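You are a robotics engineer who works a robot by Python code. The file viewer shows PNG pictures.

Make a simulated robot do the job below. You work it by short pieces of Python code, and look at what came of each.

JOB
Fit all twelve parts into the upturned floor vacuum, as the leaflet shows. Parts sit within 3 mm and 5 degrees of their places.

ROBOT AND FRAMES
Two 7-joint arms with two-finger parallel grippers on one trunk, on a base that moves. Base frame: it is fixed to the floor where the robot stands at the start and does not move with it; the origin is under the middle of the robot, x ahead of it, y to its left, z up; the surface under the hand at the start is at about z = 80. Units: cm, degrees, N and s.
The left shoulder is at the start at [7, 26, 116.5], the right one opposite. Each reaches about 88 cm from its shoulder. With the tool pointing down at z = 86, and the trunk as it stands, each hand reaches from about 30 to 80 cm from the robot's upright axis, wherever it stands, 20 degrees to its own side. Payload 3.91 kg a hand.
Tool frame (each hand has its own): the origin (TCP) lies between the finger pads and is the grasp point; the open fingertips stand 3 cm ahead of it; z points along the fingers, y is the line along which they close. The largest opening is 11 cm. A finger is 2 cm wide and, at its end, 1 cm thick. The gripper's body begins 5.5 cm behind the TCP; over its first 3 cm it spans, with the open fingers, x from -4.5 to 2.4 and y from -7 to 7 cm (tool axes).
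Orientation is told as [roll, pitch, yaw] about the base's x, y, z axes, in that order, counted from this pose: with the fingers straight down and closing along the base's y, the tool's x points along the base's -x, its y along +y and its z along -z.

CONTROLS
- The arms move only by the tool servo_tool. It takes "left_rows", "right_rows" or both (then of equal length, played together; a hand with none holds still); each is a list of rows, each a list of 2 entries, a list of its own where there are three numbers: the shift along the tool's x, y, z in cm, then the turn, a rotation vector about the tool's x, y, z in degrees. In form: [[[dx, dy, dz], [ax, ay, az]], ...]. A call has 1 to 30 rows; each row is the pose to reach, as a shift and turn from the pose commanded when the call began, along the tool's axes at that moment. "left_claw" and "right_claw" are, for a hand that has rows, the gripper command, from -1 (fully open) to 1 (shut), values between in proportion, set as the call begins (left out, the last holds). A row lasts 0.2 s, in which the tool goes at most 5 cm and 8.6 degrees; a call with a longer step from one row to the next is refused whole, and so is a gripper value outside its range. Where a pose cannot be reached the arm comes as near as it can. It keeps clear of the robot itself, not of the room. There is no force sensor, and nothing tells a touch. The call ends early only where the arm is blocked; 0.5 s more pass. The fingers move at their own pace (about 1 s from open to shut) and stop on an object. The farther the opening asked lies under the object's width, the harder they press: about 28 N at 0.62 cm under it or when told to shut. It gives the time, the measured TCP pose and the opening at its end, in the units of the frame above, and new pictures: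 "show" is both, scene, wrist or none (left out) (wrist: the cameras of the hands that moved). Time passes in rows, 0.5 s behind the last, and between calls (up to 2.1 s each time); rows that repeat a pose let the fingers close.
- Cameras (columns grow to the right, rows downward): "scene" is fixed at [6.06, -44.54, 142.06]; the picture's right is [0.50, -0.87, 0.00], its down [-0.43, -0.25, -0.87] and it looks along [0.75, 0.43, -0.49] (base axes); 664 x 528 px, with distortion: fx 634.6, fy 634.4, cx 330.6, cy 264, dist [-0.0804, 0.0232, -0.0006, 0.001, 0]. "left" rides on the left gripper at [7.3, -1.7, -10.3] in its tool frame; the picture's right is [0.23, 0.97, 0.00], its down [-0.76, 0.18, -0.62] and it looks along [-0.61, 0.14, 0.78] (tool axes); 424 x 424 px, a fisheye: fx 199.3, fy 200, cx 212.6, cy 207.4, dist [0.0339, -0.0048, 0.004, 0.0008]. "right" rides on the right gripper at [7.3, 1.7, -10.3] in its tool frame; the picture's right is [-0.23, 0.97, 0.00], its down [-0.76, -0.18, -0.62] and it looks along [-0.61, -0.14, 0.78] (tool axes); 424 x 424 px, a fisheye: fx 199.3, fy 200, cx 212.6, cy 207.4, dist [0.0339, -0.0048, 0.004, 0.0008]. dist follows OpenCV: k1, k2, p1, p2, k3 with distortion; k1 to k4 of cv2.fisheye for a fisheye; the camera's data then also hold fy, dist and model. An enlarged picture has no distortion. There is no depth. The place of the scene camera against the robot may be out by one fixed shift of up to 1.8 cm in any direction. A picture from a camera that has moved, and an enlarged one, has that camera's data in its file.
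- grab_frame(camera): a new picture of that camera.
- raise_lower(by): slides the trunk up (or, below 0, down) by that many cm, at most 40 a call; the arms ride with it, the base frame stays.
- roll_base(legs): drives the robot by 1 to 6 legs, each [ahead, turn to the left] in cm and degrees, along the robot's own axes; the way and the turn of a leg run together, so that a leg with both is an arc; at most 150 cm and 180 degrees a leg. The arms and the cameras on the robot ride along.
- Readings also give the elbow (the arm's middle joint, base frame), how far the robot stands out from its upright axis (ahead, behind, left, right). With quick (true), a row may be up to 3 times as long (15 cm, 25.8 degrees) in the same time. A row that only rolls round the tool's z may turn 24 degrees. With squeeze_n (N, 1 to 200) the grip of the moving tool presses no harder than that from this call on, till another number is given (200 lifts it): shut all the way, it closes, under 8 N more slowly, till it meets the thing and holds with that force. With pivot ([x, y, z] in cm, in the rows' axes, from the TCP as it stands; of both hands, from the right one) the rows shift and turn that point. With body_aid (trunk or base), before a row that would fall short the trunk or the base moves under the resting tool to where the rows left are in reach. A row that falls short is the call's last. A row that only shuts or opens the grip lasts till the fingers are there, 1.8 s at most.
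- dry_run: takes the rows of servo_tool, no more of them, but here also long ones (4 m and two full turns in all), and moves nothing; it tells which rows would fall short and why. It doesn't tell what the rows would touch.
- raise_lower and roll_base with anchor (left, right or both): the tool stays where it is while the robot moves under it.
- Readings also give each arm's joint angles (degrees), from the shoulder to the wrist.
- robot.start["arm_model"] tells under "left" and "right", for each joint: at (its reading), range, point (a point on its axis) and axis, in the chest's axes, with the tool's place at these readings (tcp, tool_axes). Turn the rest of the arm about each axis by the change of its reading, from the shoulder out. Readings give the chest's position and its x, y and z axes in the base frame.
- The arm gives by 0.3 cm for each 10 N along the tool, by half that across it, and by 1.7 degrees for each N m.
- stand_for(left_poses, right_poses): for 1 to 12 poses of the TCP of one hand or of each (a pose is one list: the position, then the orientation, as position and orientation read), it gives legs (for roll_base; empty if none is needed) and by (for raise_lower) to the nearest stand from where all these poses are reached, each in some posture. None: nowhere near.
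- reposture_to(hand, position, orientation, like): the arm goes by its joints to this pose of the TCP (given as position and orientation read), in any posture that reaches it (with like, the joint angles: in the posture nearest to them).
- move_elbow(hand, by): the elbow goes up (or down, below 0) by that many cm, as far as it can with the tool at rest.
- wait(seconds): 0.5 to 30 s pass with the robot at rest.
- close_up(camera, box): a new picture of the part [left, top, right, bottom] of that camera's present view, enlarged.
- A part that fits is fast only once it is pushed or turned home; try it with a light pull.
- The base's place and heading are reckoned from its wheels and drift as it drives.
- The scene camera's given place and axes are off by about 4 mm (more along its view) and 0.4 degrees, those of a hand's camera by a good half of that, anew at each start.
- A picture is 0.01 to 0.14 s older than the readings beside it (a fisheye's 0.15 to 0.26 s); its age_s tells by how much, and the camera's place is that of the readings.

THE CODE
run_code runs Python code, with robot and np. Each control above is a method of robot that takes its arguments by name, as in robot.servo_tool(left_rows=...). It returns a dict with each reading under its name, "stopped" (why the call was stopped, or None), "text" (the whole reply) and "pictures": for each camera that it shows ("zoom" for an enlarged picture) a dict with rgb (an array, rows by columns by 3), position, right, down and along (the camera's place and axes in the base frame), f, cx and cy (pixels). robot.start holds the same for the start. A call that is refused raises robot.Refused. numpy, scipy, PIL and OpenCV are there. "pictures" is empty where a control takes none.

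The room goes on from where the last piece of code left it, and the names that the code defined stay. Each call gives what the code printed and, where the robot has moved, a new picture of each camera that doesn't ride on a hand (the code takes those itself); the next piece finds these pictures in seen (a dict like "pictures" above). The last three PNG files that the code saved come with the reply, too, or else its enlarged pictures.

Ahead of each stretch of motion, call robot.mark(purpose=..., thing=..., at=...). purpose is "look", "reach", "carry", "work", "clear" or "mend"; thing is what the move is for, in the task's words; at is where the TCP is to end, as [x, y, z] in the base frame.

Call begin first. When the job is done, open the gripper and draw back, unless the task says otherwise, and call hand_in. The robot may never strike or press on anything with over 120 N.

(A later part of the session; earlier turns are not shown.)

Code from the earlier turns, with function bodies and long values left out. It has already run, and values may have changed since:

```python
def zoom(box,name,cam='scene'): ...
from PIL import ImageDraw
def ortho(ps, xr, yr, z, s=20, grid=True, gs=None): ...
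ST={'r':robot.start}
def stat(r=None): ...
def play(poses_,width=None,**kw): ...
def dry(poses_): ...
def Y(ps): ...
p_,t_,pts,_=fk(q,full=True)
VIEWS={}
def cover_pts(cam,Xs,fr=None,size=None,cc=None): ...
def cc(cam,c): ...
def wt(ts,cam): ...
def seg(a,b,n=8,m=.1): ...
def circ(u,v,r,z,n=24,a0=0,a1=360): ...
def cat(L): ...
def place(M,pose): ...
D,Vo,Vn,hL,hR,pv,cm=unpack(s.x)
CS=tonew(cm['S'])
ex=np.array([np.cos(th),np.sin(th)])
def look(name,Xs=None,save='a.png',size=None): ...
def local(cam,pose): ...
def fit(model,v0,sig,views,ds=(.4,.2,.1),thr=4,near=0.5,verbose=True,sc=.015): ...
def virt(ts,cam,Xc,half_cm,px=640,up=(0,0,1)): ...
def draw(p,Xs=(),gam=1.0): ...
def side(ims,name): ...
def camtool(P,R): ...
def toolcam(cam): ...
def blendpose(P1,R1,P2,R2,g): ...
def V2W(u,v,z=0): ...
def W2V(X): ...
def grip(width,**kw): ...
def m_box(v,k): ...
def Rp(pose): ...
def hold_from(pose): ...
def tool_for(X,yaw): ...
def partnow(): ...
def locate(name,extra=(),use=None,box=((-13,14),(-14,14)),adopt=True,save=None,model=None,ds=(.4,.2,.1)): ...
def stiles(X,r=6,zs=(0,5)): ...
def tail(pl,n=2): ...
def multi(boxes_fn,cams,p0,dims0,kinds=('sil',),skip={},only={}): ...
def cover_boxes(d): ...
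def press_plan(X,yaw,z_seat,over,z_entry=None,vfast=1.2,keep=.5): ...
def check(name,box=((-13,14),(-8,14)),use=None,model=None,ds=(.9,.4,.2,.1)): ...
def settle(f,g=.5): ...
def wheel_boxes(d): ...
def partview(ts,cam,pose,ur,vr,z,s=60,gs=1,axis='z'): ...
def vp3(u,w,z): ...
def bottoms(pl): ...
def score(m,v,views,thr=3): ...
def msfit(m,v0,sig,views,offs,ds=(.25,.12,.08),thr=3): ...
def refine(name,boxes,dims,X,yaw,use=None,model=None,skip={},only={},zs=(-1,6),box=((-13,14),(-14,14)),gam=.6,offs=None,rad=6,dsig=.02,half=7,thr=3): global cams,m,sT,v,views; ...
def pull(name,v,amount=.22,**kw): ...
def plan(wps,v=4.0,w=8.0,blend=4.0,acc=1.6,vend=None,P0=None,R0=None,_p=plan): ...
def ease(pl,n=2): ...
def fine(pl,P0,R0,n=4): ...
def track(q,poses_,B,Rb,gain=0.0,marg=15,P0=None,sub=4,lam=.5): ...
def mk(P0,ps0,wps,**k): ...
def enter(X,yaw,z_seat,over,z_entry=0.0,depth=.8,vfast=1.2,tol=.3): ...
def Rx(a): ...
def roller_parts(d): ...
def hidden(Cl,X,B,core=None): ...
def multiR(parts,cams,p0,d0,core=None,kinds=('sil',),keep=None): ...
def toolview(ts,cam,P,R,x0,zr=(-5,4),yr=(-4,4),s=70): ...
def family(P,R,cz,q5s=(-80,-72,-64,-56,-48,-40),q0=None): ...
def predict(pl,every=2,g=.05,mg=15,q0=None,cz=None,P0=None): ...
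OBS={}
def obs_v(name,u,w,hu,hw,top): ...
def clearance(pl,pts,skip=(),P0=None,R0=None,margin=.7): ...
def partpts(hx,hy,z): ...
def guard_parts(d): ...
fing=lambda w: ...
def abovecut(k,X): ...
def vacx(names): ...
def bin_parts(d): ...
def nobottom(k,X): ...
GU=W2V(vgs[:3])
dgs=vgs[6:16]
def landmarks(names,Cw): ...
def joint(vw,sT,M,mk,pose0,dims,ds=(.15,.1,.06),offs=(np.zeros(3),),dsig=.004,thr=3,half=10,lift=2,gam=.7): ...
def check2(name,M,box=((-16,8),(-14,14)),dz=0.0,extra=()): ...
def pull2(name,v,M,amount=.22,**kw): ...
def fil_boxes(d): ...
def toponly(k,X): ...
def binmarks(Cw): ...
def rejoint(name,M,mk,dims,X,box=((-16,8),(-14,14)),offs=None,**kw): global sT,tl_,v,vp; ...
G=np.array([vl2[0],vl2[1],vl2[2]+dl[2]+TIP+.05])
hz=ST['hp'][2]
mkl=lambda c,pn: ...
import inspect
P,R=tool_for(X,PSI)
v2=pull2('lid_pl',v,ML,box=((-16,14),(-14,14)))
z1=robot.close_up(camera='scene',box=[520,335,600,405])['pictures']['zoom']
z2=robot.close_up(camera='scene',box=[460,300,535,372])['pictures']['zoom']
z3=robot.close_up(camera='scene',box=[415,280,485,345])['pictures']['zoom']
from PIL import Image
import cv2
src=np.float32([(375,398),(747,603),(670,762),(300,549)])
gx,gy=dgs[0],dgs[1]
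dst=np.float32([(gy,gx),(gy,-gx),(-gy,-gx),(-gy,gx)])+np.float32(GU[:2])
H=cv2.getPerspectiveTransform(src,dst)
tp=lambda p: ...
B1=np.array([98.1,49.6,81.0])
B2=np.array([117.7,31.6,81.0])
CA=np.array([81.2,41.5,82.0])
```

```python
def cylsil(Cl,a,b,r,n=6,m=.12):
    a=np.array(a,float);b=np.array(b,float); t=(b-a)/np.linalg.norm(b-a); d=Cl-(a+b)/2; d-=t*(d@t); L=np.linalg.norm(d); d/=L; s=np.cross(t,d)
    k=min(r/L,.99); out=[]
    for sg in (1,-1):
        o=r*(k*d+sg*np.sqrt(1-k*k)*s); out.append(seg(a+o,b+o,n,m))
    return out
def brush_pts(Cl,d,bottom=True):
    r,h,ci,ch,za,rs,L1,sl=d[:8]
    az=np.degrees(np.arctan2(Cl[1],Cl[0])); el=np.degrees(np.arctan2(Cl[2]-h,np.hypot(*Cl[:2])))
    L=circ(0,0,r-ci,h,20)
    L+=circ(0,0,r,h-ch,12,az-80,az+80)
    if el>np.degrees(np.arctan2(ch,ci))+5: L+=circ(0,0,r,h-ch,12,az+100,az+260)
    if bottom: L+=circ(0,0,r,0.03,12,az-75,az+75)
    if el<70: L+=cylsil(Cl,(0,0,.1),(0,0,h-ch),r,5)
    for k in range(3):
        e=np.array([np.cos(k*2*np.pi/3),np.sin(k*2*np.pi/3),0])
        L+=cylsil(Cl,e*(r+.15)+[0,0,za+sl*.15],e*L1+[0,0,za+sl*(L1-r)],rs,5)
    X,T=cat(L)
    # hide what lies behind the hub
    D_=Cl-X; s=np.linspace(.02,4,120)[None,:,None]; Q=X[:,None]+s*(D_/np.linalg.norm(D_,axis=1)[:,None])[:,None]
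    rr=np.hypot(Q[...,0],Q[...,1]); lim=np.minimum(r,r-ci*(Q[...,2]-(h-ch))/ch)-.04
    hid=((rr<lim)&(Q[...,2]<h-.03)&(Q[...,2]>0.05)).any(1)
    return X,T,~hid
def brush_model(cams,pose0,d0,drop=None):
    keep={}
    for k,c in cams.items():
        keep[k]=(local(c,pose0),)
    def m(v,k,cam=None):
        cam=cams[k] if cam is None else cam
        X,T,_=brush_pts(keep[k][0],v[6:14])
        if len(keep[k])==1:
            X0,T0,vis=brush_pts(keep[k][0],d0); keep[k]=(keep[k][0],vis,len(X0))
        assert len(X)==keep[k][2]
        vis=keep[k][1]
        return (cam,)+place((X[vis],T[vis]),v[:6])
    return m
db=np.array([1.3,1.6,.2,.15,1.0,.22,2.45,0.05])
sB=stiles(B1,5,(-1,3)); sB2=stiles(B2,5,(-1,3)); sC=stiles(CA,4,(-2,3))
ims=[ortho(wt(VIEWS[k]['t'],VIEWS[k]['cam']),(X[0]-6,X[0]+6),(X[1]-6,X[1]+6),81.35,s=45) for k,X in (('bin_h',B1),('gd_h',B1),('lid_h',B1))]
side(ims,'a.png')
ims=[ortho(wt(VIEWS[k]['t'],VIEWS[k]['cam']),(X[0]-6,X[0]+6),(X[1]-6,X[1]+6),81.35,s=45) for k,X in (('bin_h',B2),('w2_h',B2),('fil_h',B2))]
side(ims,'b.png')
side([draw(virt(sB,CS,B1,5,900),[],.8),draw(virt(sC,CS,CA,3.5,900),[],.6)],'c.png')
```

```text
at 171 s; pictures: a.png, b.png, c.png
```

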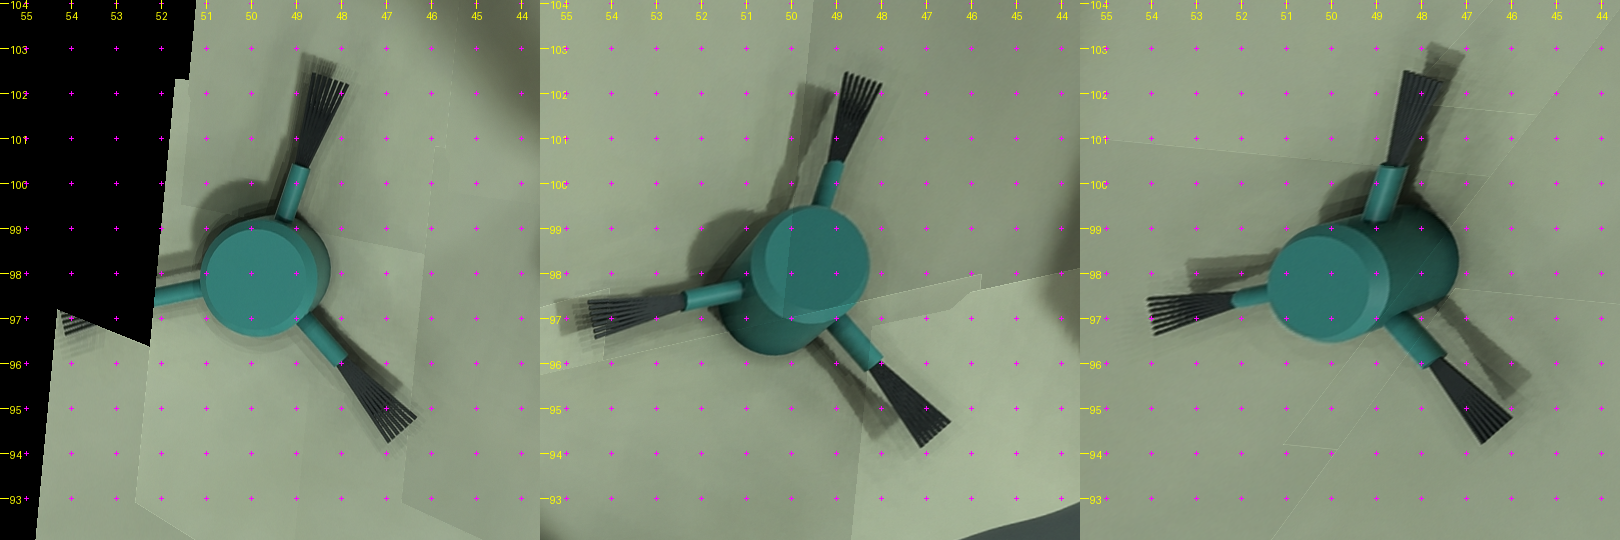

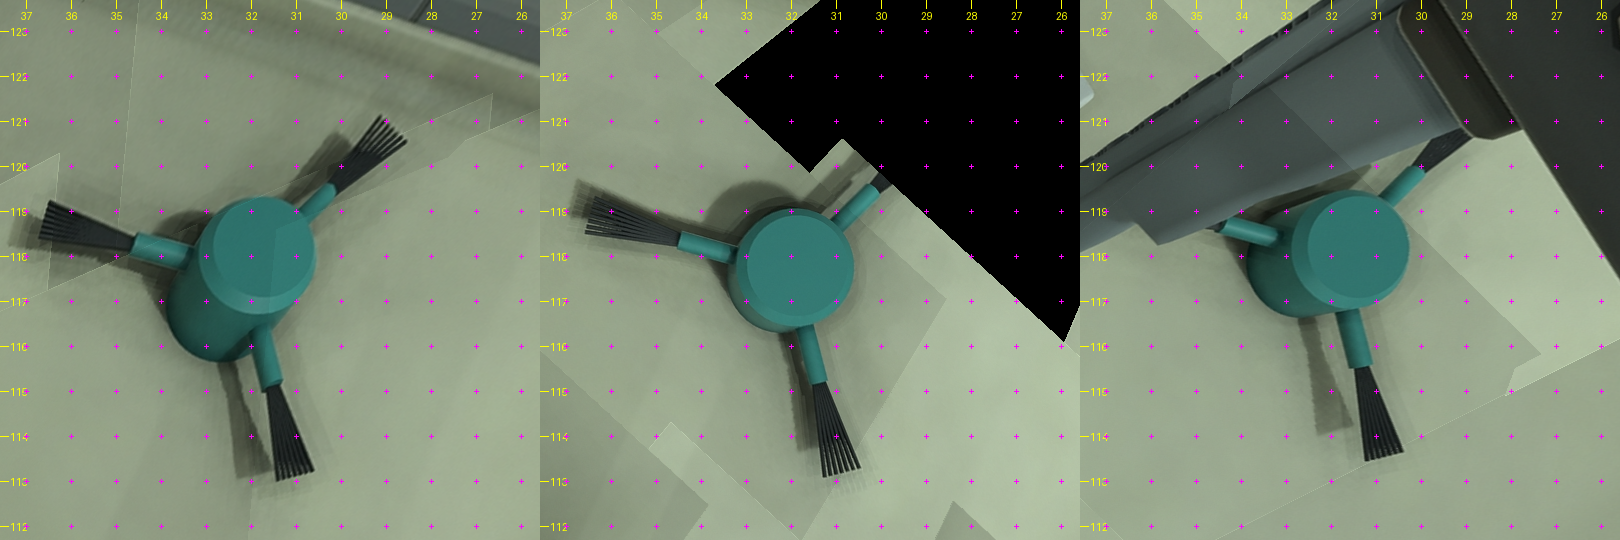

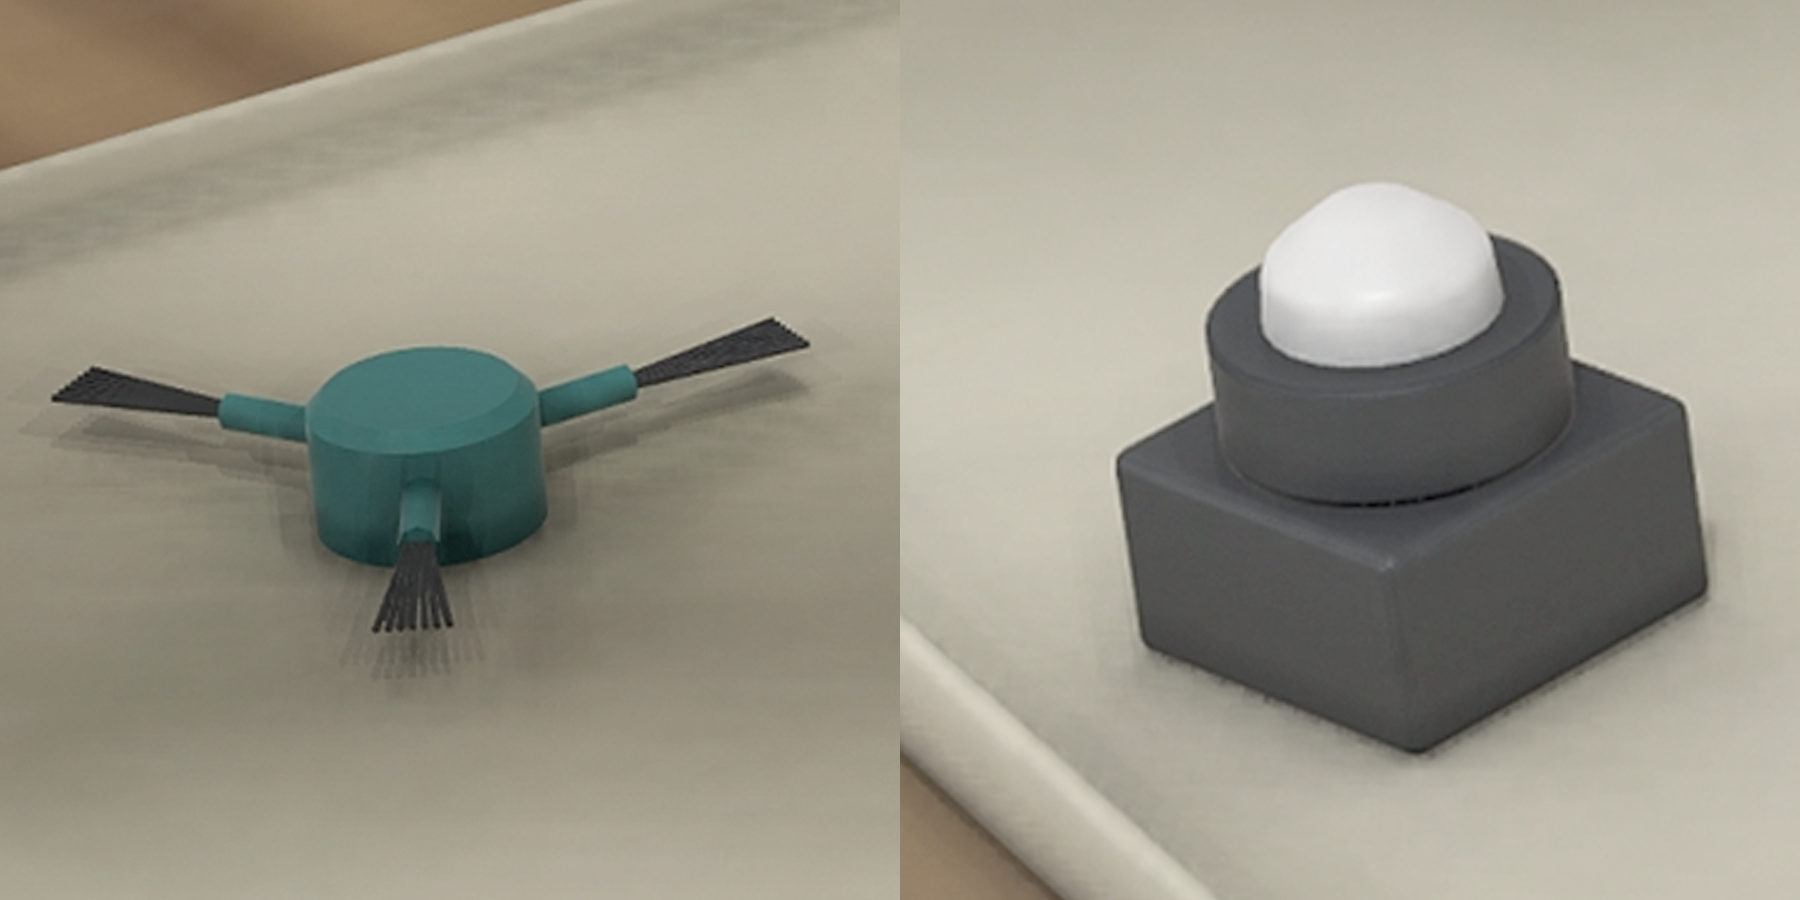

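```python
def fitbrush(pose0,views,sT,d0,dsig):
    cams={k:VIEWS[k]['cam'] for k in views}; cams['S']=CS
    ts={k:VIEWS[k]['t'] for k in views}; ts['S']=sT
    m0=brush_model(cams,pose0,d0); ks=list(cams)
    def m(v,k):
        i=ks.index(k); return m0(v,k,(cams[k][0]+v[14+3*i:17+3*i],cams[k][1]))
    v0=np.r_[pose0,d0,np.zeros(3*len(ks))]; sig=[.5,.5,.1,5,.01,.01]+list(dsig)+[.15]*(3*len(ks))
    # each view alone first
    for i,k in enumerate(ks):
        best=None
        for a in(-.25,0,.25):
            for b in(-.25,0,.25):
                def m1(w,kk): 
                    vv=v0.copy(); vv[14+3*i:17+3*i]=w; return m(vv,kk)
                w=fit(m1,[a,b,0],[.3,.3,.1],{k:ts[k]},ds=(.2,.1),thr=2,verbose=False); s=score(m1,w,{k:ts[k]},2)
                if best is None or s>best[0]: best=(s,w)
        v0[14+3*i:17+3*i]=best[1]
    # the mean shift belongs to the part
    mu=v0[14:].reshape(-1,3).mean(0); v0[:3]-=mu; v0[14:]-=np.tile(mu,len(ks))
    v1=fit(m,v0,sig,ts,ds=(.15,.1,.06),thr=2)
    return v1,m,ts
pb1=np.array([97.97,49.62,80.28,-18,0,0]); pb2=np.array([117.75,32.05,80.28,-46,0,0])
v1,m,ts=fitbrush(pb1,['bin_h','gd_h','lid_h','cov_h'],sB,db,[.05,.1,.05,.05,.15,.03,.001,.05])
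side([draw(virt(ts[k],m(v1,k)[0],v1[:3]+[0,0,1],3,400),[m(v1,k)[1]],.8) for k in ts],'a.png')
vb1=v1.copy()
v1,m,ts=fitbrush(pb2,['bin_h','w2_h','fil_h'],sB2,vb1[6:14],[.03,.05,.03,.03,.05,.02,.001,.03])
side([draw(virt(ts[k],m(v1,k)[0],v1[:3]+[0,0,1],3,400),[m(v1,k)[1]],.8) for k in ts],'b.png')
vb2=v1.copy()
```

```text
Traceback (most recent call last):
  File "code36", line 39, in fit
    s=least_squares(f,v,x_scale=np.minimum(sig,1)); v=s.x
  File "code36", line 37, in f
    cam,X,T=model(v,k); e=eres(cam,X,ms[k])/s_; r.append(np.sign(e)*np.sqrt(np.log1p(e*e)))
            ~~~~~^^^^^
  File "code129", line 6, in m
    i=ks.index(k); return m0(v,k,(cams[k][0]+v[14+3*i:17+3*i],cams[k][1]))
                          ~~^^^^^^^^^^^^^^^^^^^^^^^^^^^^^^^^^^^^^^^^^^^^^^
  File "code128", line 33, in m
    assert len(X)==keep[k][2]
           ^^^^^^^^^^^^^^^^^^
AssertionError
at 171 s; pictures: none, as the robot has not moved
```

```python
def brush_pts(Cl,d,bottom=True):
    r,h,ci,ch,za,rs,L1,sl=d[:8]
    az=np.degrees(np.arctan2(Cl[1],Cl[0])); el=np.degrees(np.arctan2(Cl[2]-1.6,np.hypot(*Cl[:2])))
    L=circ(0,0,r-ci,h,20)
    L+=circ(0,0,r,h-ch,12,az-80,az+80)
    if el>42: L+=circ(0,0,r,h-ch,12,az+100,az+260)
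    if bottom: L+=circ(0,0,r,0.03,12,az-75,az+75)
    if el<70: L+=cylsil(Cl,(0,0,.1),(0,0,h-ch),r,5)
    for k in range(3):
        e=np.array([np.cos(k*2*np.pi/3),np.sin(k*2*np.pi/3),0])
        L+=cylsil(Cl,e*(r+.15)+[0,0,za+sl*.15],e*L1+[0,0,za+sl*(L1-r)],rs,5)
    return cat(L)
def brush_vis(Cl,d):
    r,h,ci,ch=d[:4]; X,T=brush_pts(Cl,d)
    D_=Cl-X; s=np.linspace(.02,4,120)[None,:,None]; Q=X[:,None]+s*(D_/np.linalg.norm(D_,axis=1)[:,None])[:,None]
    rr=np.hypot(Q[...,0],Q[...,1]); lim=np.minimum(r,r-ci*(Q[...,2]-(h-ch))/ch)-.04
    return ~((rr<lim)&(Q[...,2]<h-.03)&(Q[...,2]>0.05)).any(1)
def brush_model(cams,pose0,d0,extra=None):
    Cl={k:local(c,pose0) for k,c in cams.items()}; vis={k:brush_vis(Cl[k],d0) for k in cams}
    if extra:
        for k in cams: vis[k]&=extra(k,place(brush_pts(Cl[k],d0),pose0)[0])
    def m(v,k,cam=None):
        cam=cams[k] if cam is None else cam
        X,T=brush_pts(Cl[k],v[6:14]); return (cam,)+place((X[vis[k]],T[vis[k]]),v[:6])
    return m
v1,m,ts=fitbrush(pb1,['bin_h','gd_h','lid_h','cov_h'],sB,db,[.05,.1,.05,.05,.15,.03,.001,.05])
side([draw(virt(ts[k],m(v1,k)[0],v1[:3]+[0,0,1],3,400),[m(v1,k)[1]],.8) for k in ts],'a.png')
vb1=v1.copy()
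v1,m,ts=fitbrush(pb2,['bin_h','w2_h','fil_h'],sB2,vb1[6:14],[.03,.05,.03,.03,.05,.02,.001,.03])
side([draw(virt(ts[k],m(v1,k)[0],v1[:3]+[0,0,1],3,400),[m(v1,k)[1]],.8) for k in ts],'b.png')
vb2=v1.copy()
```

```text
bin_h n 80 / 86 inl 79 med 0.003
gd_h n 91 / 95 inl 88 med 0.006
lid_h n 77 / 80 inl 74 med 0.004
cov_h n 77 / 82 inl 75 med 0.005
S n 77 / 84 inl 75 med 0.006
v [ 97.882  49.72   80.235 -18.378  -0.001  -0.      1.289   1.622   0.197   0.205   0.922   0.206   2.45    0.007  -0.071  -0.064   0.082  -0.085  -0.126
  -0.109  -0.075   0.169  -0.086   0.036  -0.133   0.063   0.198   0.155  -0.072]
sd [0.071 0.075 0.064 0.057 0.01  0.01  0.004 0.006 0.003 0.005 0.009 0.002 0.001 0.01  0.073 0.072 0.069 0.072 0.089 0.066 0.076 0.081 0.066 0.07  0.077 0.067
 0.109 0.107 0.078]
bin_h n 89 / 92 inl 85 med 0.004
w2_h n 80 / 86 inl 77 med 0.004
fil_h n 92 / 94 inl 91 med 0.004
S n 71 / 80 inl 71 med 0.004
v [117.808  31.936  80.25  -45.587  -0.      0.      1.288   1.626   0.197   0.207   0.927   0.208   2.45   -0.003  -0.011  -0.084   0.089   0.103  -0.066
   0.004  -0.263   0.021  -0.071   0.172   0.13   -0.018]
sd [0.085 0.078 0.068 0.058 0.01  0.01  0.004 0.006 0.003 0.005 0.009 0.002 0.001 0.011 0.083 0.081 0.071 0.082 0.077 0.076 0.082 0.084 0.069 0.119 0.107 0.081]
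at 171 s; pictures: a.png, b.png
```

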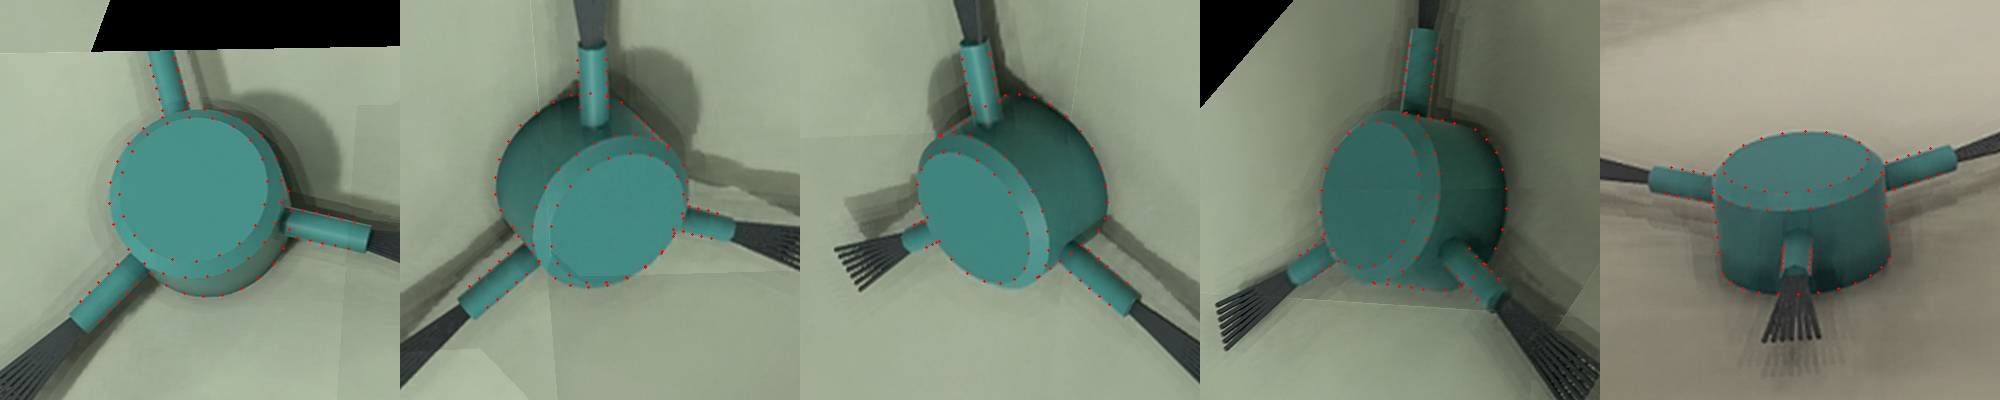

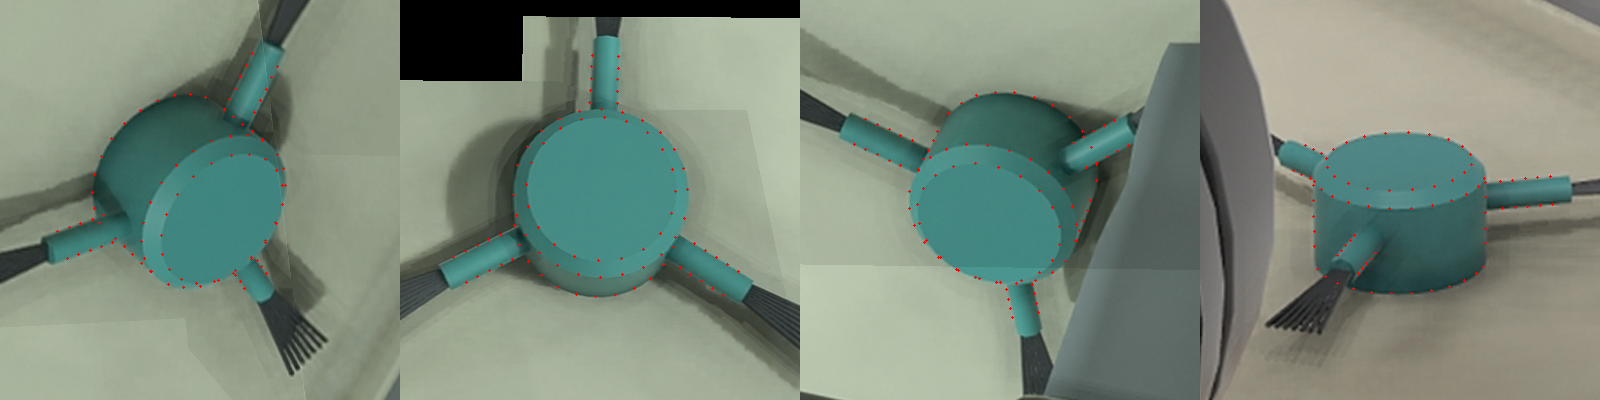

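```python
print(ex,hz,Vn)
PLw=V2W(8.78,9.34,.5); PRw=V2W(8.78,-9.37,.5)
sPL=stiles(PLw,2,(-1,2)); sPR=stiles(PRw,2,(-1,2))
def covered(vv,X):
    im=np.array(draw(virt(vv['t'],vv['cam'],X,1.2,40),[])); return (im.sum(2)>0).mean()
for X,sT_,n in ((PLw,sPL,'a.png'),(PRw,sPR,'b.png')):
    ims=[]
    for k,vv in VIEWS.items():
        if vv['t'] and np.linalg.norm(vv['cam'][0]-X)<32 and covered(vv,X)>.95:
            im=draw(virt(vv['t'],vv['cam'],X,1.5,200),[],.7); ImageDraw.Draw(im).text((5,5),k,fill=(255,255,0)); ims.append(im)
    ims.append(draw(virt(sT_,CS,X,1.5,200),[],.7))
    o=Image.new('RGB',(1600,200*((len(ims)+7)//8)))
    for i,im in enumerate(ims): o.paste(im,((i%8)*200,(i//8)*200))
    o.save(n)
# gripper outline
P,R=v2['tool']; G=P+R@[0,0,-9]
sG=stiles(G,9,(-8,14))
pts=[P+R@[x,y,z] for z in(-5.5,-8.5) for x in(-4.5,2.4) for y in np.linspace(-7,7,15)]
pts2=[P+R@[-1.9,y,-5.5] for y in np.linspace(-7,7,15)]
draw(virt(sG,CS,G,16,1000),[np.array(pts),np.array(pts2)],.7).save('c.png')
```

```text
[ 0.948 -0.317] 4.049999999999997 [ 69.69   -3.723  87.091 -17.02 ]
Traceback (most recent call last):
  File "code131", line 9, in <module>
    if vv['t'] and np.linalg.norm(vv['cam'][0]-X)<32 and covered(vv,X)>.95:
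                                  ~~^^^^^^^
KeyError: 'cam'
at 171 s; pictures: 1467_zoom.png, 1469_zoom.png
```

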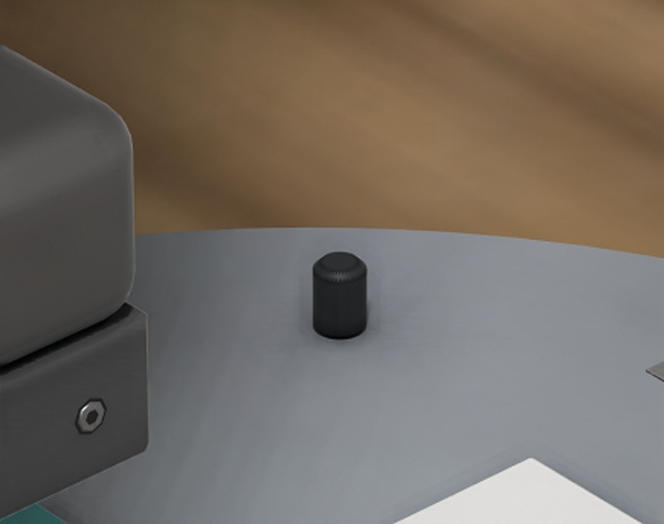

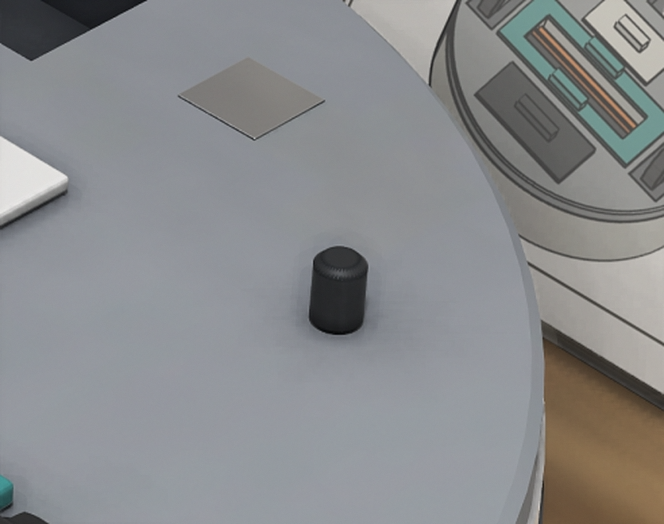

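```python
for X,sT_,n in ((PLw,sPL,'a.png'),(PRw,sPR,'b.png')):
    ims=[]
    for k,vv in VIEWS.items():
        if vv['t'] and 'cam' in vv and np.linalg.norm(vv['cam'][0]-X)<32 and covered(vv,X)>.95:
            im=draw(virt(vv['t'],vv['cam'],X,1.5,200),[],.7); ImageDraw.Draw(im).text((5,5),k,fill=(255,255,0)); ims.append(im)
    ims.append(draw(virt(sT_,CS,X,1.5,200),[],.7))
    o=Image.new('RGB',(1600,200*((len(ims)+7)//8)))
    for i,im in enumerate(ims): o.paste(im,((i%8)*200,(i//8)*200))
    o.save(n)
P,R=v2['tool']; G=P+R@[0,0,-9]
sG=stiles(G,9,(-8,14))
pts=[P+R@[x,y,z] for z in(-5.5,-8.5) for x in(-4.5,2.4) for y in np.linspace(-7,7,15)]
pts2=[P+R@[-1.9,y,-5.5] for y in np.linspace(-7,7,15)]
draw(virt(sG,CS,G,16,1000),[np.array(pts),np.array(pts2)],.7).save('c.png')
```

```text
at 171 s; pictures: a.png, b.png, c.png
```

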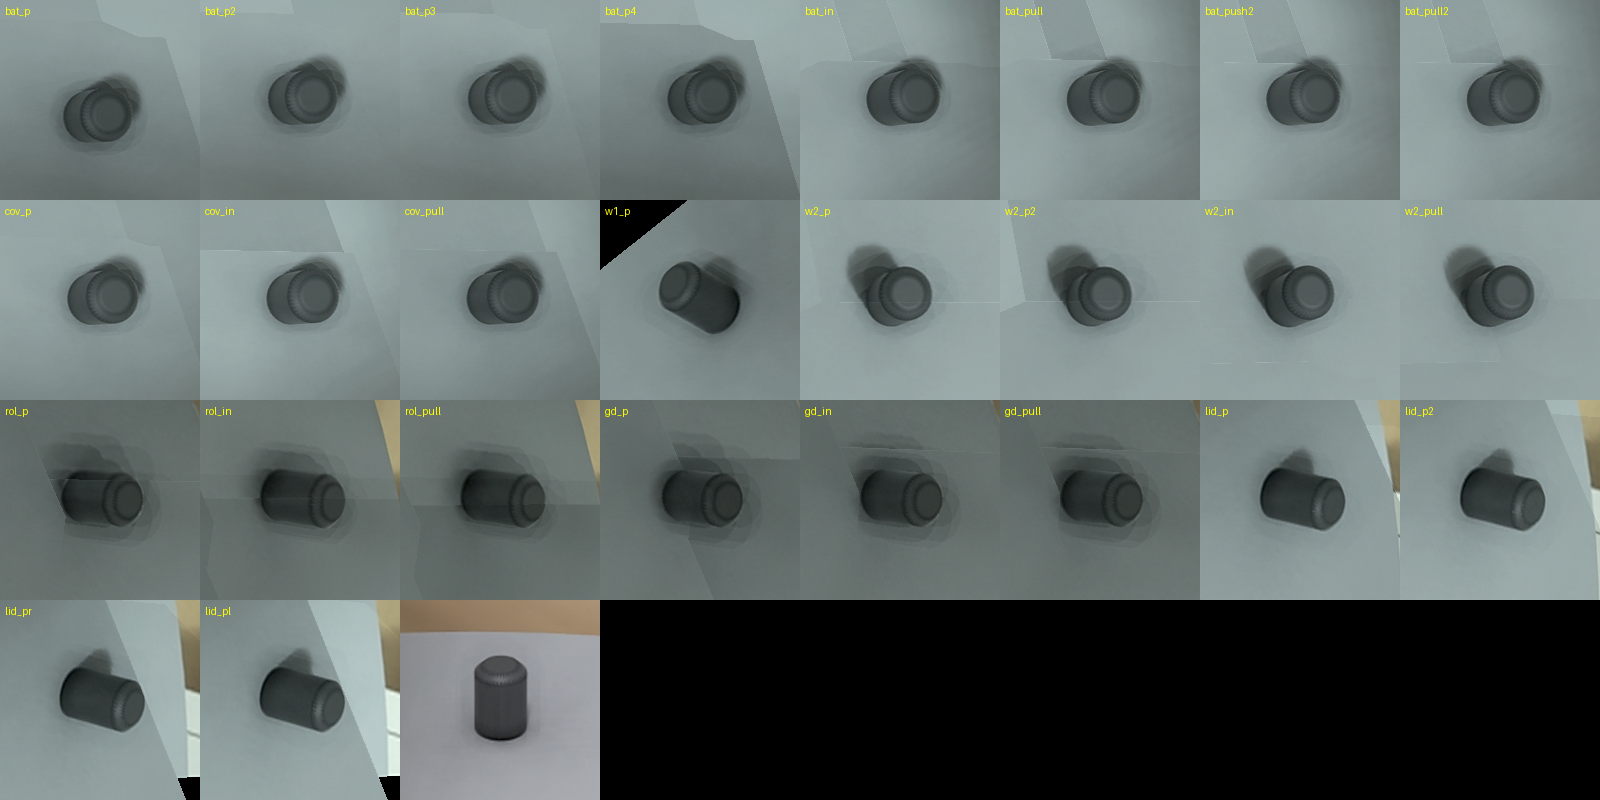

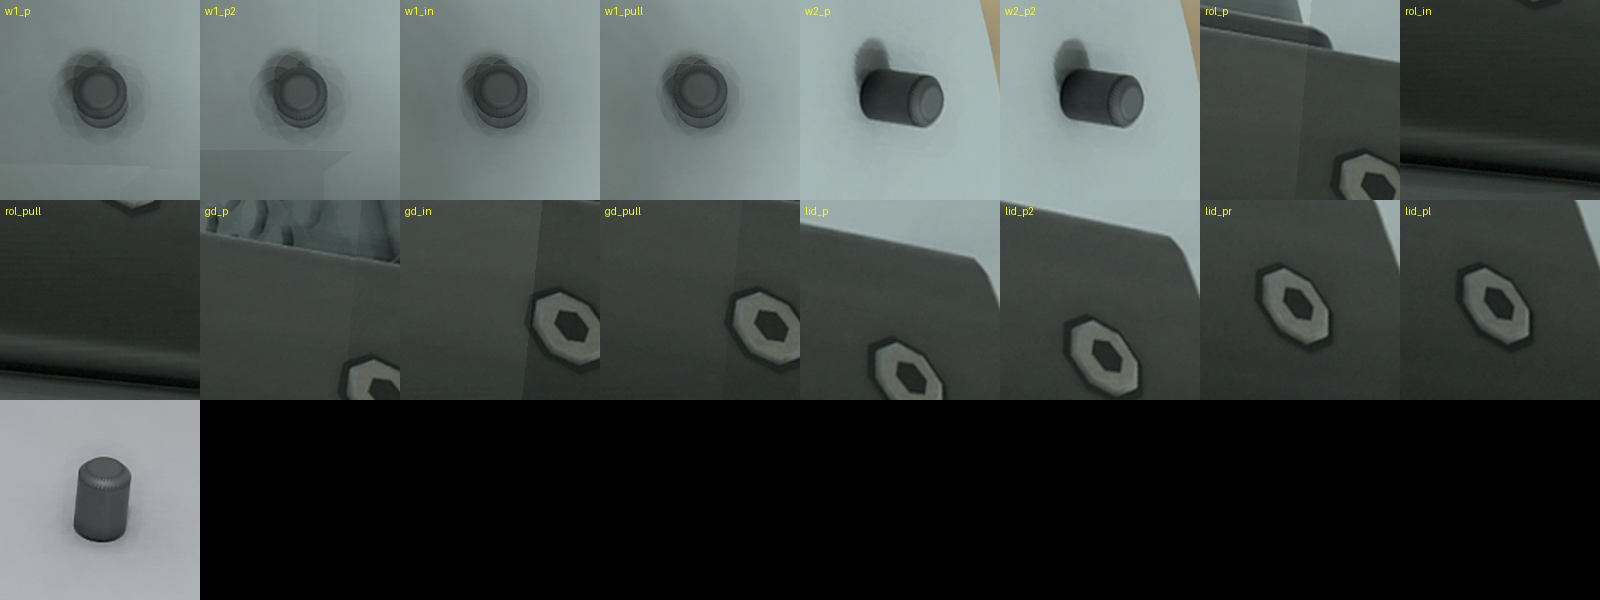

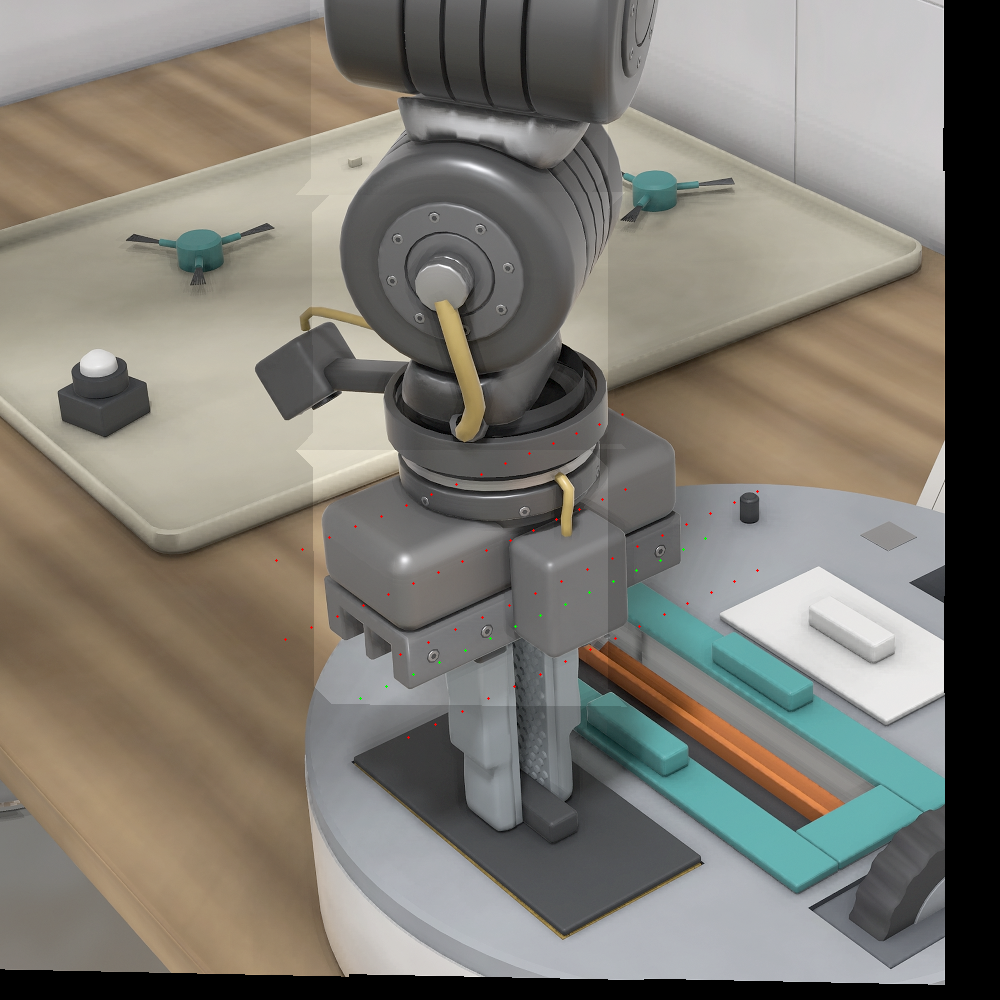

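```python
def post_pts(Cl,d,top=True):
    r,h,ri,ch=d; az=np.degrees(np.arctan2(Cl[1],Cl[0]))
    L=circ(0,0,r-.01,0.04,8,az-70,az+70)+cylsil(Cl,(0,0,.1),(0,0,h-ch),r,5)
    if top: L+=circ(0,0,ri,h,10)
    return cat(L)
def fitpost(uv,views,sT):
    cams={k:VIEWS[k]['cam'] for k in views}; cams['S']=CS; ts={k:VIEWS[k]['t'] for k in views}; ts['S']=sT
    p0=np.r_[V2W(*uv,0),0]; Cl={k:local(c,p0) for k,c in cams.items()}
    def m(v,k): return (cams[k],)+place(post_pts(Cl[k],v[3:7]),np.r_[V2W(v[0],v[1],v[2]),0])
    v1=fit(m,[*uv,0,.39,1.2,.24,.15],[.2,.2,.02,.05,.1,.05,.001],ts,ds=(.12,.08,.05),thr=2)
    return v1,[draw(virt(ts[k],cams[k],V2W(*uv,.5),1.2,260),[m(v1,k)[1]],.7) for k in ts]
vL,i1=fitpost((8.78,9.34),['cov_p','w2_p','w2_p2','gd_p','lid_p2','bat_p4'],sPL)
vR,i2=fitpost((8.78,-9.37),['w1_p2','w1_in','w2_p','w2_p2'],sPR)
side(i1,'a.png'); side(i2,'b.png')
zoom([215,180,245,205],'c.png')
print(OBS)
```

```text
cov_p n 27 / 28 inl 27 med 0.007
w2_p n 24 / 28 inl 23 med 0.007
w2_p2 n 25 / 28 inl 24 med 0.008
gd_p n 27 / 28 inl 25 med 0.014
lid_p2 n 28 / 28 inl 24 med 0.007
bat_p4 n 27 / 28 inl 27 med 0.008
S n 27 / 28 inl 27 med 0.013
v [ 8.798  9.367 -0.032  0.385  1.152  0.242  0.15 ]
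sd [0.003 0.002 0.007 0.002 0.009 0.003 0.001]
w1_p2 n 28 / 28 inl 28 med 0.006
w1_in n 28 / 28 inl 28 med 0.007
w2_p n 28 / 28 inl 27 med 0.006
w2_p2 n 28 / 28 inl 26 med 0.007
S n 25 / 28 inl 25 med 0.008
v [ 8.812 -9.385 -0.034  0.393  1.15   0.243  0.15 ]
sd [0.002 0.003 0.006 0.002 0.008 0.003 0.001]
{'vac': ('cyl', array([69.69 , -3.723]), 0, 15.9, 0, np.float64(87.39092660241108)), 'tyreL': ('box', array([71.516,  8.268]), np.float64(-17.02028178894859), 3.2, 1, np.float64(89.7409266024111)), 'tyreR': ('box', array([ 64.491, -14.681]), np.float64(-17.02028178894859), 3.2, 1, np.float64(89.7409266024111)), 'covh': ('box', array([75.063, -5.367]), np.float64(-17.02028178894859), 0.6, 1.8, np.float64(88.29092660241109)), 'postL': ('box', array([80.842,  2.642]), np.float64(-17.02028178894859), 0.4, 0.4, np.float64(88.29092660241109)), 'postR': ('box', array([ 75.368, -15.239]), np.float64(-17.02028178894859), 0.4, 0.4, np.float64(88.29092660241109)), 'caster': ('box', array([81.2, 41.5]), 0, 1.8, 1.8, 84.3), 'tab1': ('box', array([65.186, -2.344]), np.float64(-17.02028178894859), 0.6, 2.2, np.float64(88.39092660241108)), 'tab2': ('box', array([70.828, -4.071]), np.float64(-17.02028178894859), 0.6, 2.2, np.float64(88.39092660241108))}
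at 171 s; pictures: a.png, b.png, c.png
```

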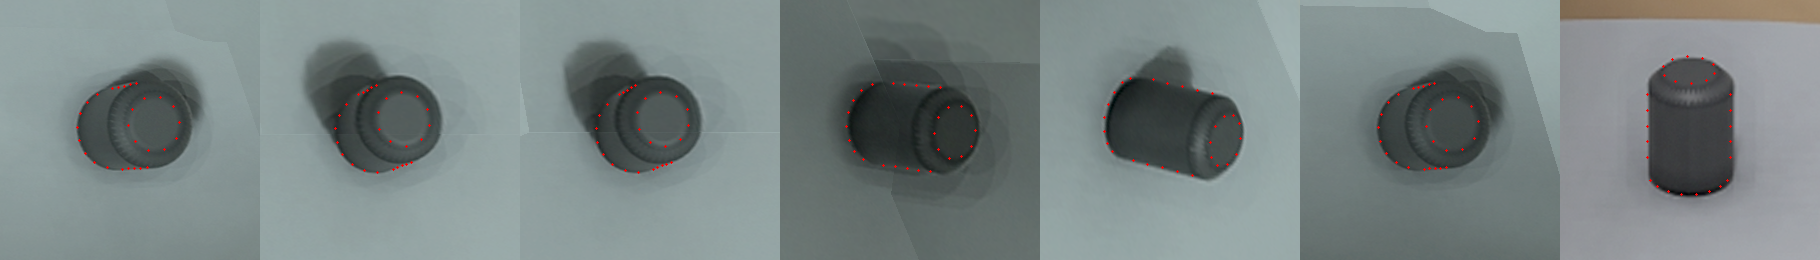

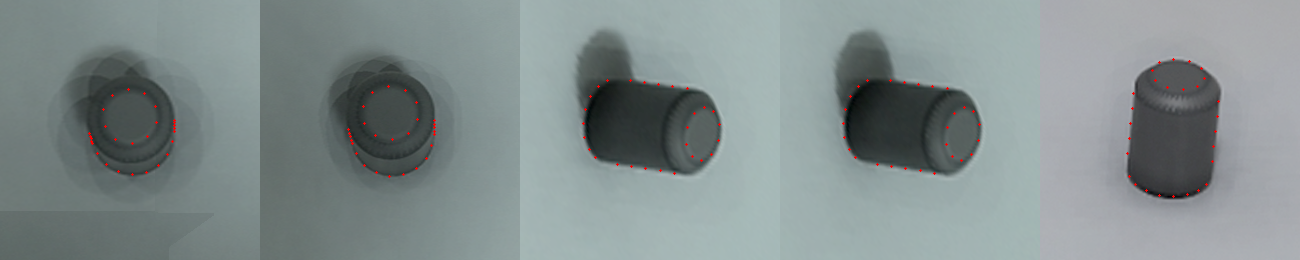

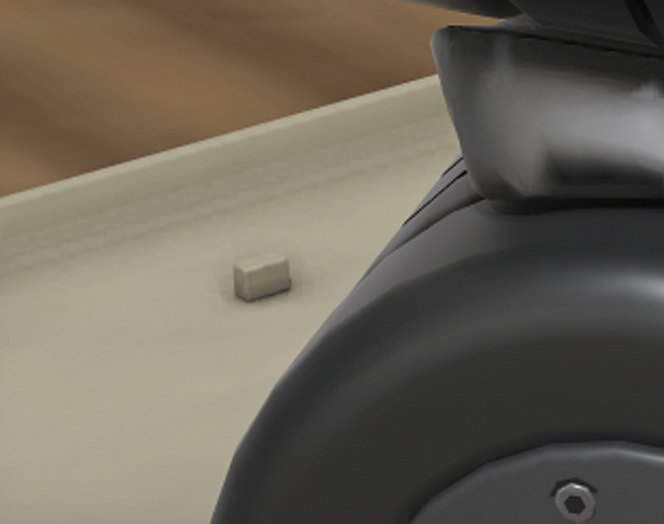

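```python
OBS['lidh']=('box',V2W(-9.82,0)[:2],Vn[3],.6,2.5,Vn[2]+1.2)
OBS['br1']=('cyl',vb1[:2],0,4.9,0,81.9); OBS['br2']=('cyl',vb2[:2],0,4.9,0,81.9)
OFF=.52
def brush_grasp(vb,psi,z):
    R=Y(psi); return np.r_[vb[:2],z]+R[:,0]*OFF,R
P0=ST['P'].copy()
for vb,psi,via in ((vb1,vb1[3]-60,[[76,5,95],[86,16,93],[90,30,91.5]]),(vb2,vb2[3]-60,[[76,4,95],[95,17,92.5]])):
    Ph,Rh=brush_grasp(vb,psi,87.5)
    pl=plan([(P0+[0,0,3.2],None,1.5)]+[(np.array(p,float),None) for p in via]+[(Ph+[0,0,1.5],Rh),(Ph,None,1.2)])
    print('psi',psi,len(pl)); predict(pl,3); clearance(pl,fing(3.6)); dry(pl)
Image.fromarray(z1['rgb'][::4,::4]).save('a.png')
```

```text
psi -78.37840270297042 21
0 [60. -1. 92.] [  92.   21. -111.  109.  -71.   -5.  143.] elb ex 73.4 z 126.5 clr 16.9 e 0.00
3 [67.  2. 94.] [  96.   33. -112.  116.  -71.   -3.  137.] elb ex 77.3 z 129.0 clr 12.4 e 0.02
6 [78.  7. 95.] [  99.   50. -117.  118.  -70.   -4.  122.] elb ex 80.8 z 129.5 clr 9.8 e 0.02
9 [85. 16. 93.] [ 101.   69. -121.  122.  -70.   -8.  107.] elb ex 80.6 z 128.0 clr 11.1 e 0.02
12 [89. 27. 92.] [ 103.   90. -123.  127.  -74.  -12.   91.] elb ex 75.9 z 125.5 clr 15.9 e 0.02
15 [93. 38. 91.] [ 101.  111. -118.  123.  -76.  -13.   79.] elb ex 66.9 z 123.1 clr 24.1 e 0.02
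18 [97. 49. 89.] [  96.  124. -115.  110.  -72.  -10.   68.] elb ex 59.5 z 123.3 clr 30.3 e 0.01
20 [98. 50. 88.] [  97.  125. -118.  106.  -69.  -10.   65.] elb ex 58.9 z 122.9 clr 31.0 e 0.00
clear {'vac': 0.4, 'tyreL': 1.6, 'tab1': 2.2, 'lidh': 2.1, 'br1': 2.4}
21 rows: every row is in reach
psi -105.5874103874591 21
0 [60. -1. 92.] [  92.   21. -111.  109.  -71.   -5.  143.] elb ex 73.4 z 126.5 clr 16.9 e 0.00
3 [67.  1. 94.] [  96.   32. -112.  115.  -71.   -3.  137.] elb ex 77.2 z 129.1 clr 12.4 e 0.01
6 [78.  5. 95.] [  99.   49. -116.  115.  -70.   -3.  120.] elb ex 80.6 z 129.6 clr 9.8 e 0.02
9 [88. 12. 93.] [ 101.   66. -120.  113.  -69.   -4.  101.] elb ex 80.9 z 128.5 clr 10.5 e 0.02
12 [97. 19. 92.] [ 103.   78. -123.  102.  -69.   -2.   79.] elb ex 79.1 z 127.2 clr 12.6 e 0.02
15 [107.  25.  91.] [ 102.   84. -125.   83.  -67.    4.   56.] elb ex 77.6 z 126.2 clr 14.3 e 0.02
18 [117.  31.  89.] [  95.   80. -131.   55.  -60.   20.   38.] elb ex 78.6 z 125.3 clr 14.4 e 0.03
20 [118.  32.  88.] [  89.   77. -132.   49.  -54.   27.   38.] elb ex 79.1 z 124.2 clr 15.2 e 0.00
clear {'vac': 0.4, 'tyreL': 1.8, 'postL': 3.2, 'tab1': 2.2, 'lidh': 2.1, 'br2': 2.4}
21 rows: every row is in reach
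at 171 s; pictures: scene, a.png
```

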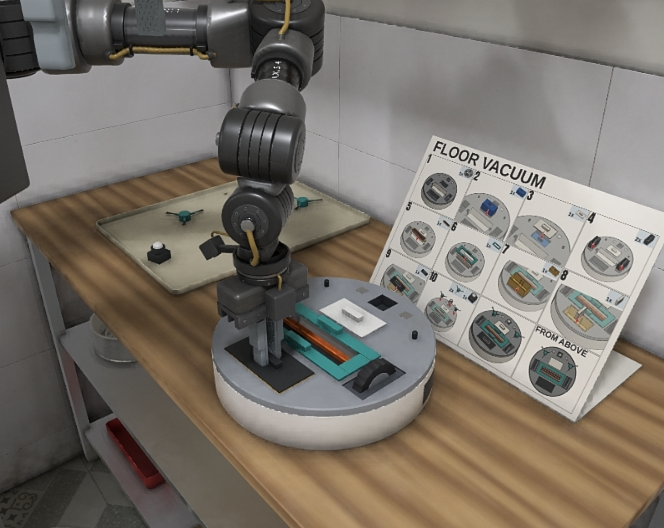

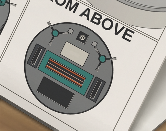

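```python
psi2=vb2[3]-60
Ph,Rh=brush_grasp(vb2,psi2,87.0)
P0=ST['P'].copy()
robot.mark(purpose='clear',thing='black bin lid',at=[float(x) for x in P0+[0,0,3.2]])
grip(3.7)
pl=plan([(P0+[0,0,3.2],None,1.5),(np.array([76,4,95.]),Y(-106.5)),(np.array([95,17,92.5]),None),(Ph+[0,0,1.5],Rh),(Ph,None,1.2)])
pl=ease(pl,3)
dry(pl+plan([brush_grasp(vb2,psi2,83.75)],v=1.2,P0=Ph,R0=Rh))
robot.mark(purpose='reach',thing='side brush',at=[float(x) for x in brush_grasp(vb2,psi2,83.75)[0]])
play(pl); stat()
v=look('b2_h',[vb2[:3]+[a,b,1] for a in(-5,5) for b in(-5,5)],size=(75,75),save=None)
draw(virt(v['t'],v['cam'],vb2[:3]+[0,0,1],6,700),[],.8).save('a.png')
```

```text
28 rows: every row is in reach
t 176.8 pos [118.07, 32.69, 86.73] ori [-0.2, -0.1, -105.4] w 3.69 stopped None
   q [78.9, 77.0, -119.7, 45.6, -57.2, 25.2, 34.5] elbow [96.94, 39.97, 122.79] chest [32.07, 39.22, 126.66] base [32.06, 38.99, -73.1]
   meas-cmd [ 0.122  0.253 -0.27 ] [-0.043  0.219  0.187]
at 177 s; pictures: scene, a.png
```

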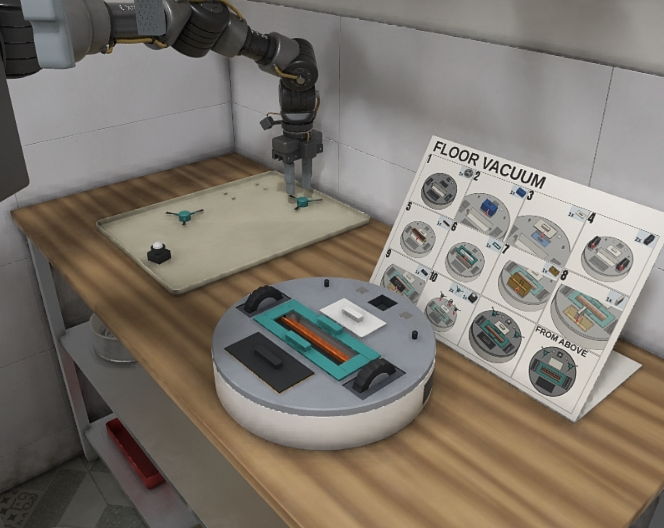

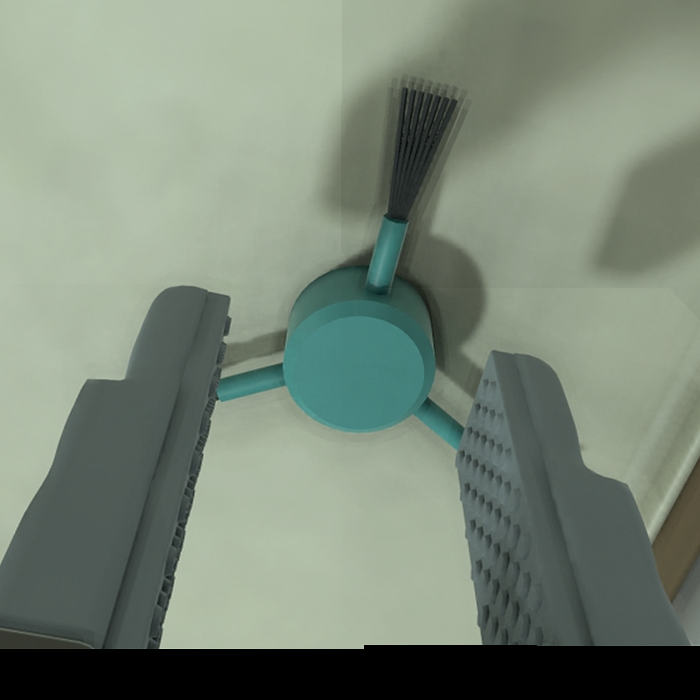

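```python
DB=(vb1[6:14]+vb2[6:14])/2
def brush_in_hand(v,pose0,tilt=.01,span=(-.3,0,.3),extra=None):
    cam=camtool(*v['cmd']); m=brush_model({'L':cam},pose0,DB,extra); best=None; vs={'L':v['t']}
    sig=[.5,.5,.4,5,tilt,tilt]+[.001]*8
    for a in span:
        for b in span:
            v0=np.r_[pose0,DB]; v0[:2]+=a,b
            v1=fit(m,v0,sig,vs,ds=(.25,.12,.07),thr=2,verbose=False); s=score(m,v1,vs,2)
            if best is None or s>best[0]: best=(s,v1)
    v1=fit(m,best[1],sig,vs,ds=(.06,),thr=2)
    P,R=v['cmd']; print('in tool',R.T@(v1[:3]-P))
    return v1[:6],draw(virt(v['t'],cam,v1[:3]+[0,0,1],4,640),[m(v1,'L')[1]],.8)
p0=vb2[:6].copy(); p0[2]+=.2
pb,im=brush_in_hand(v,p0,tilt=.15)
sT=stiles(vb2[:3],5,(-1,8)); P,R=v['cmd']
dP=vb2[:3]+[-.17,-.13,.02]-pb[:3]
side([im,draw(virt(sT,CS,vb2[:3]+[0,0,3],6),[np.array([P+dP+R@f for f in fing(3.69)]),place(brush_pts(local(CS,vb2[:6]),DB),np.r_[pb[:3]+dP,pb[3:]])[0]],.8)],'a.png')
print(dP)
```

```text
L n 87 / 96 inl 83 med 0.004
v [118.057  31.431  80.444 -45.983   0.066  -0.012   1.289   1.624   0.197   0.206   0.925   0.207   2.45    0.002]
sd [0.004 0.017 0.031 0.109 0.128 0.132 0.001 0.001 0.001 0.001 0.001 0.001 0.001 0.001]
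in tool [-0.94   0.375  6.556]
[-0.418  0.375 -0.174]
at 177 s; pictures: a.png
```

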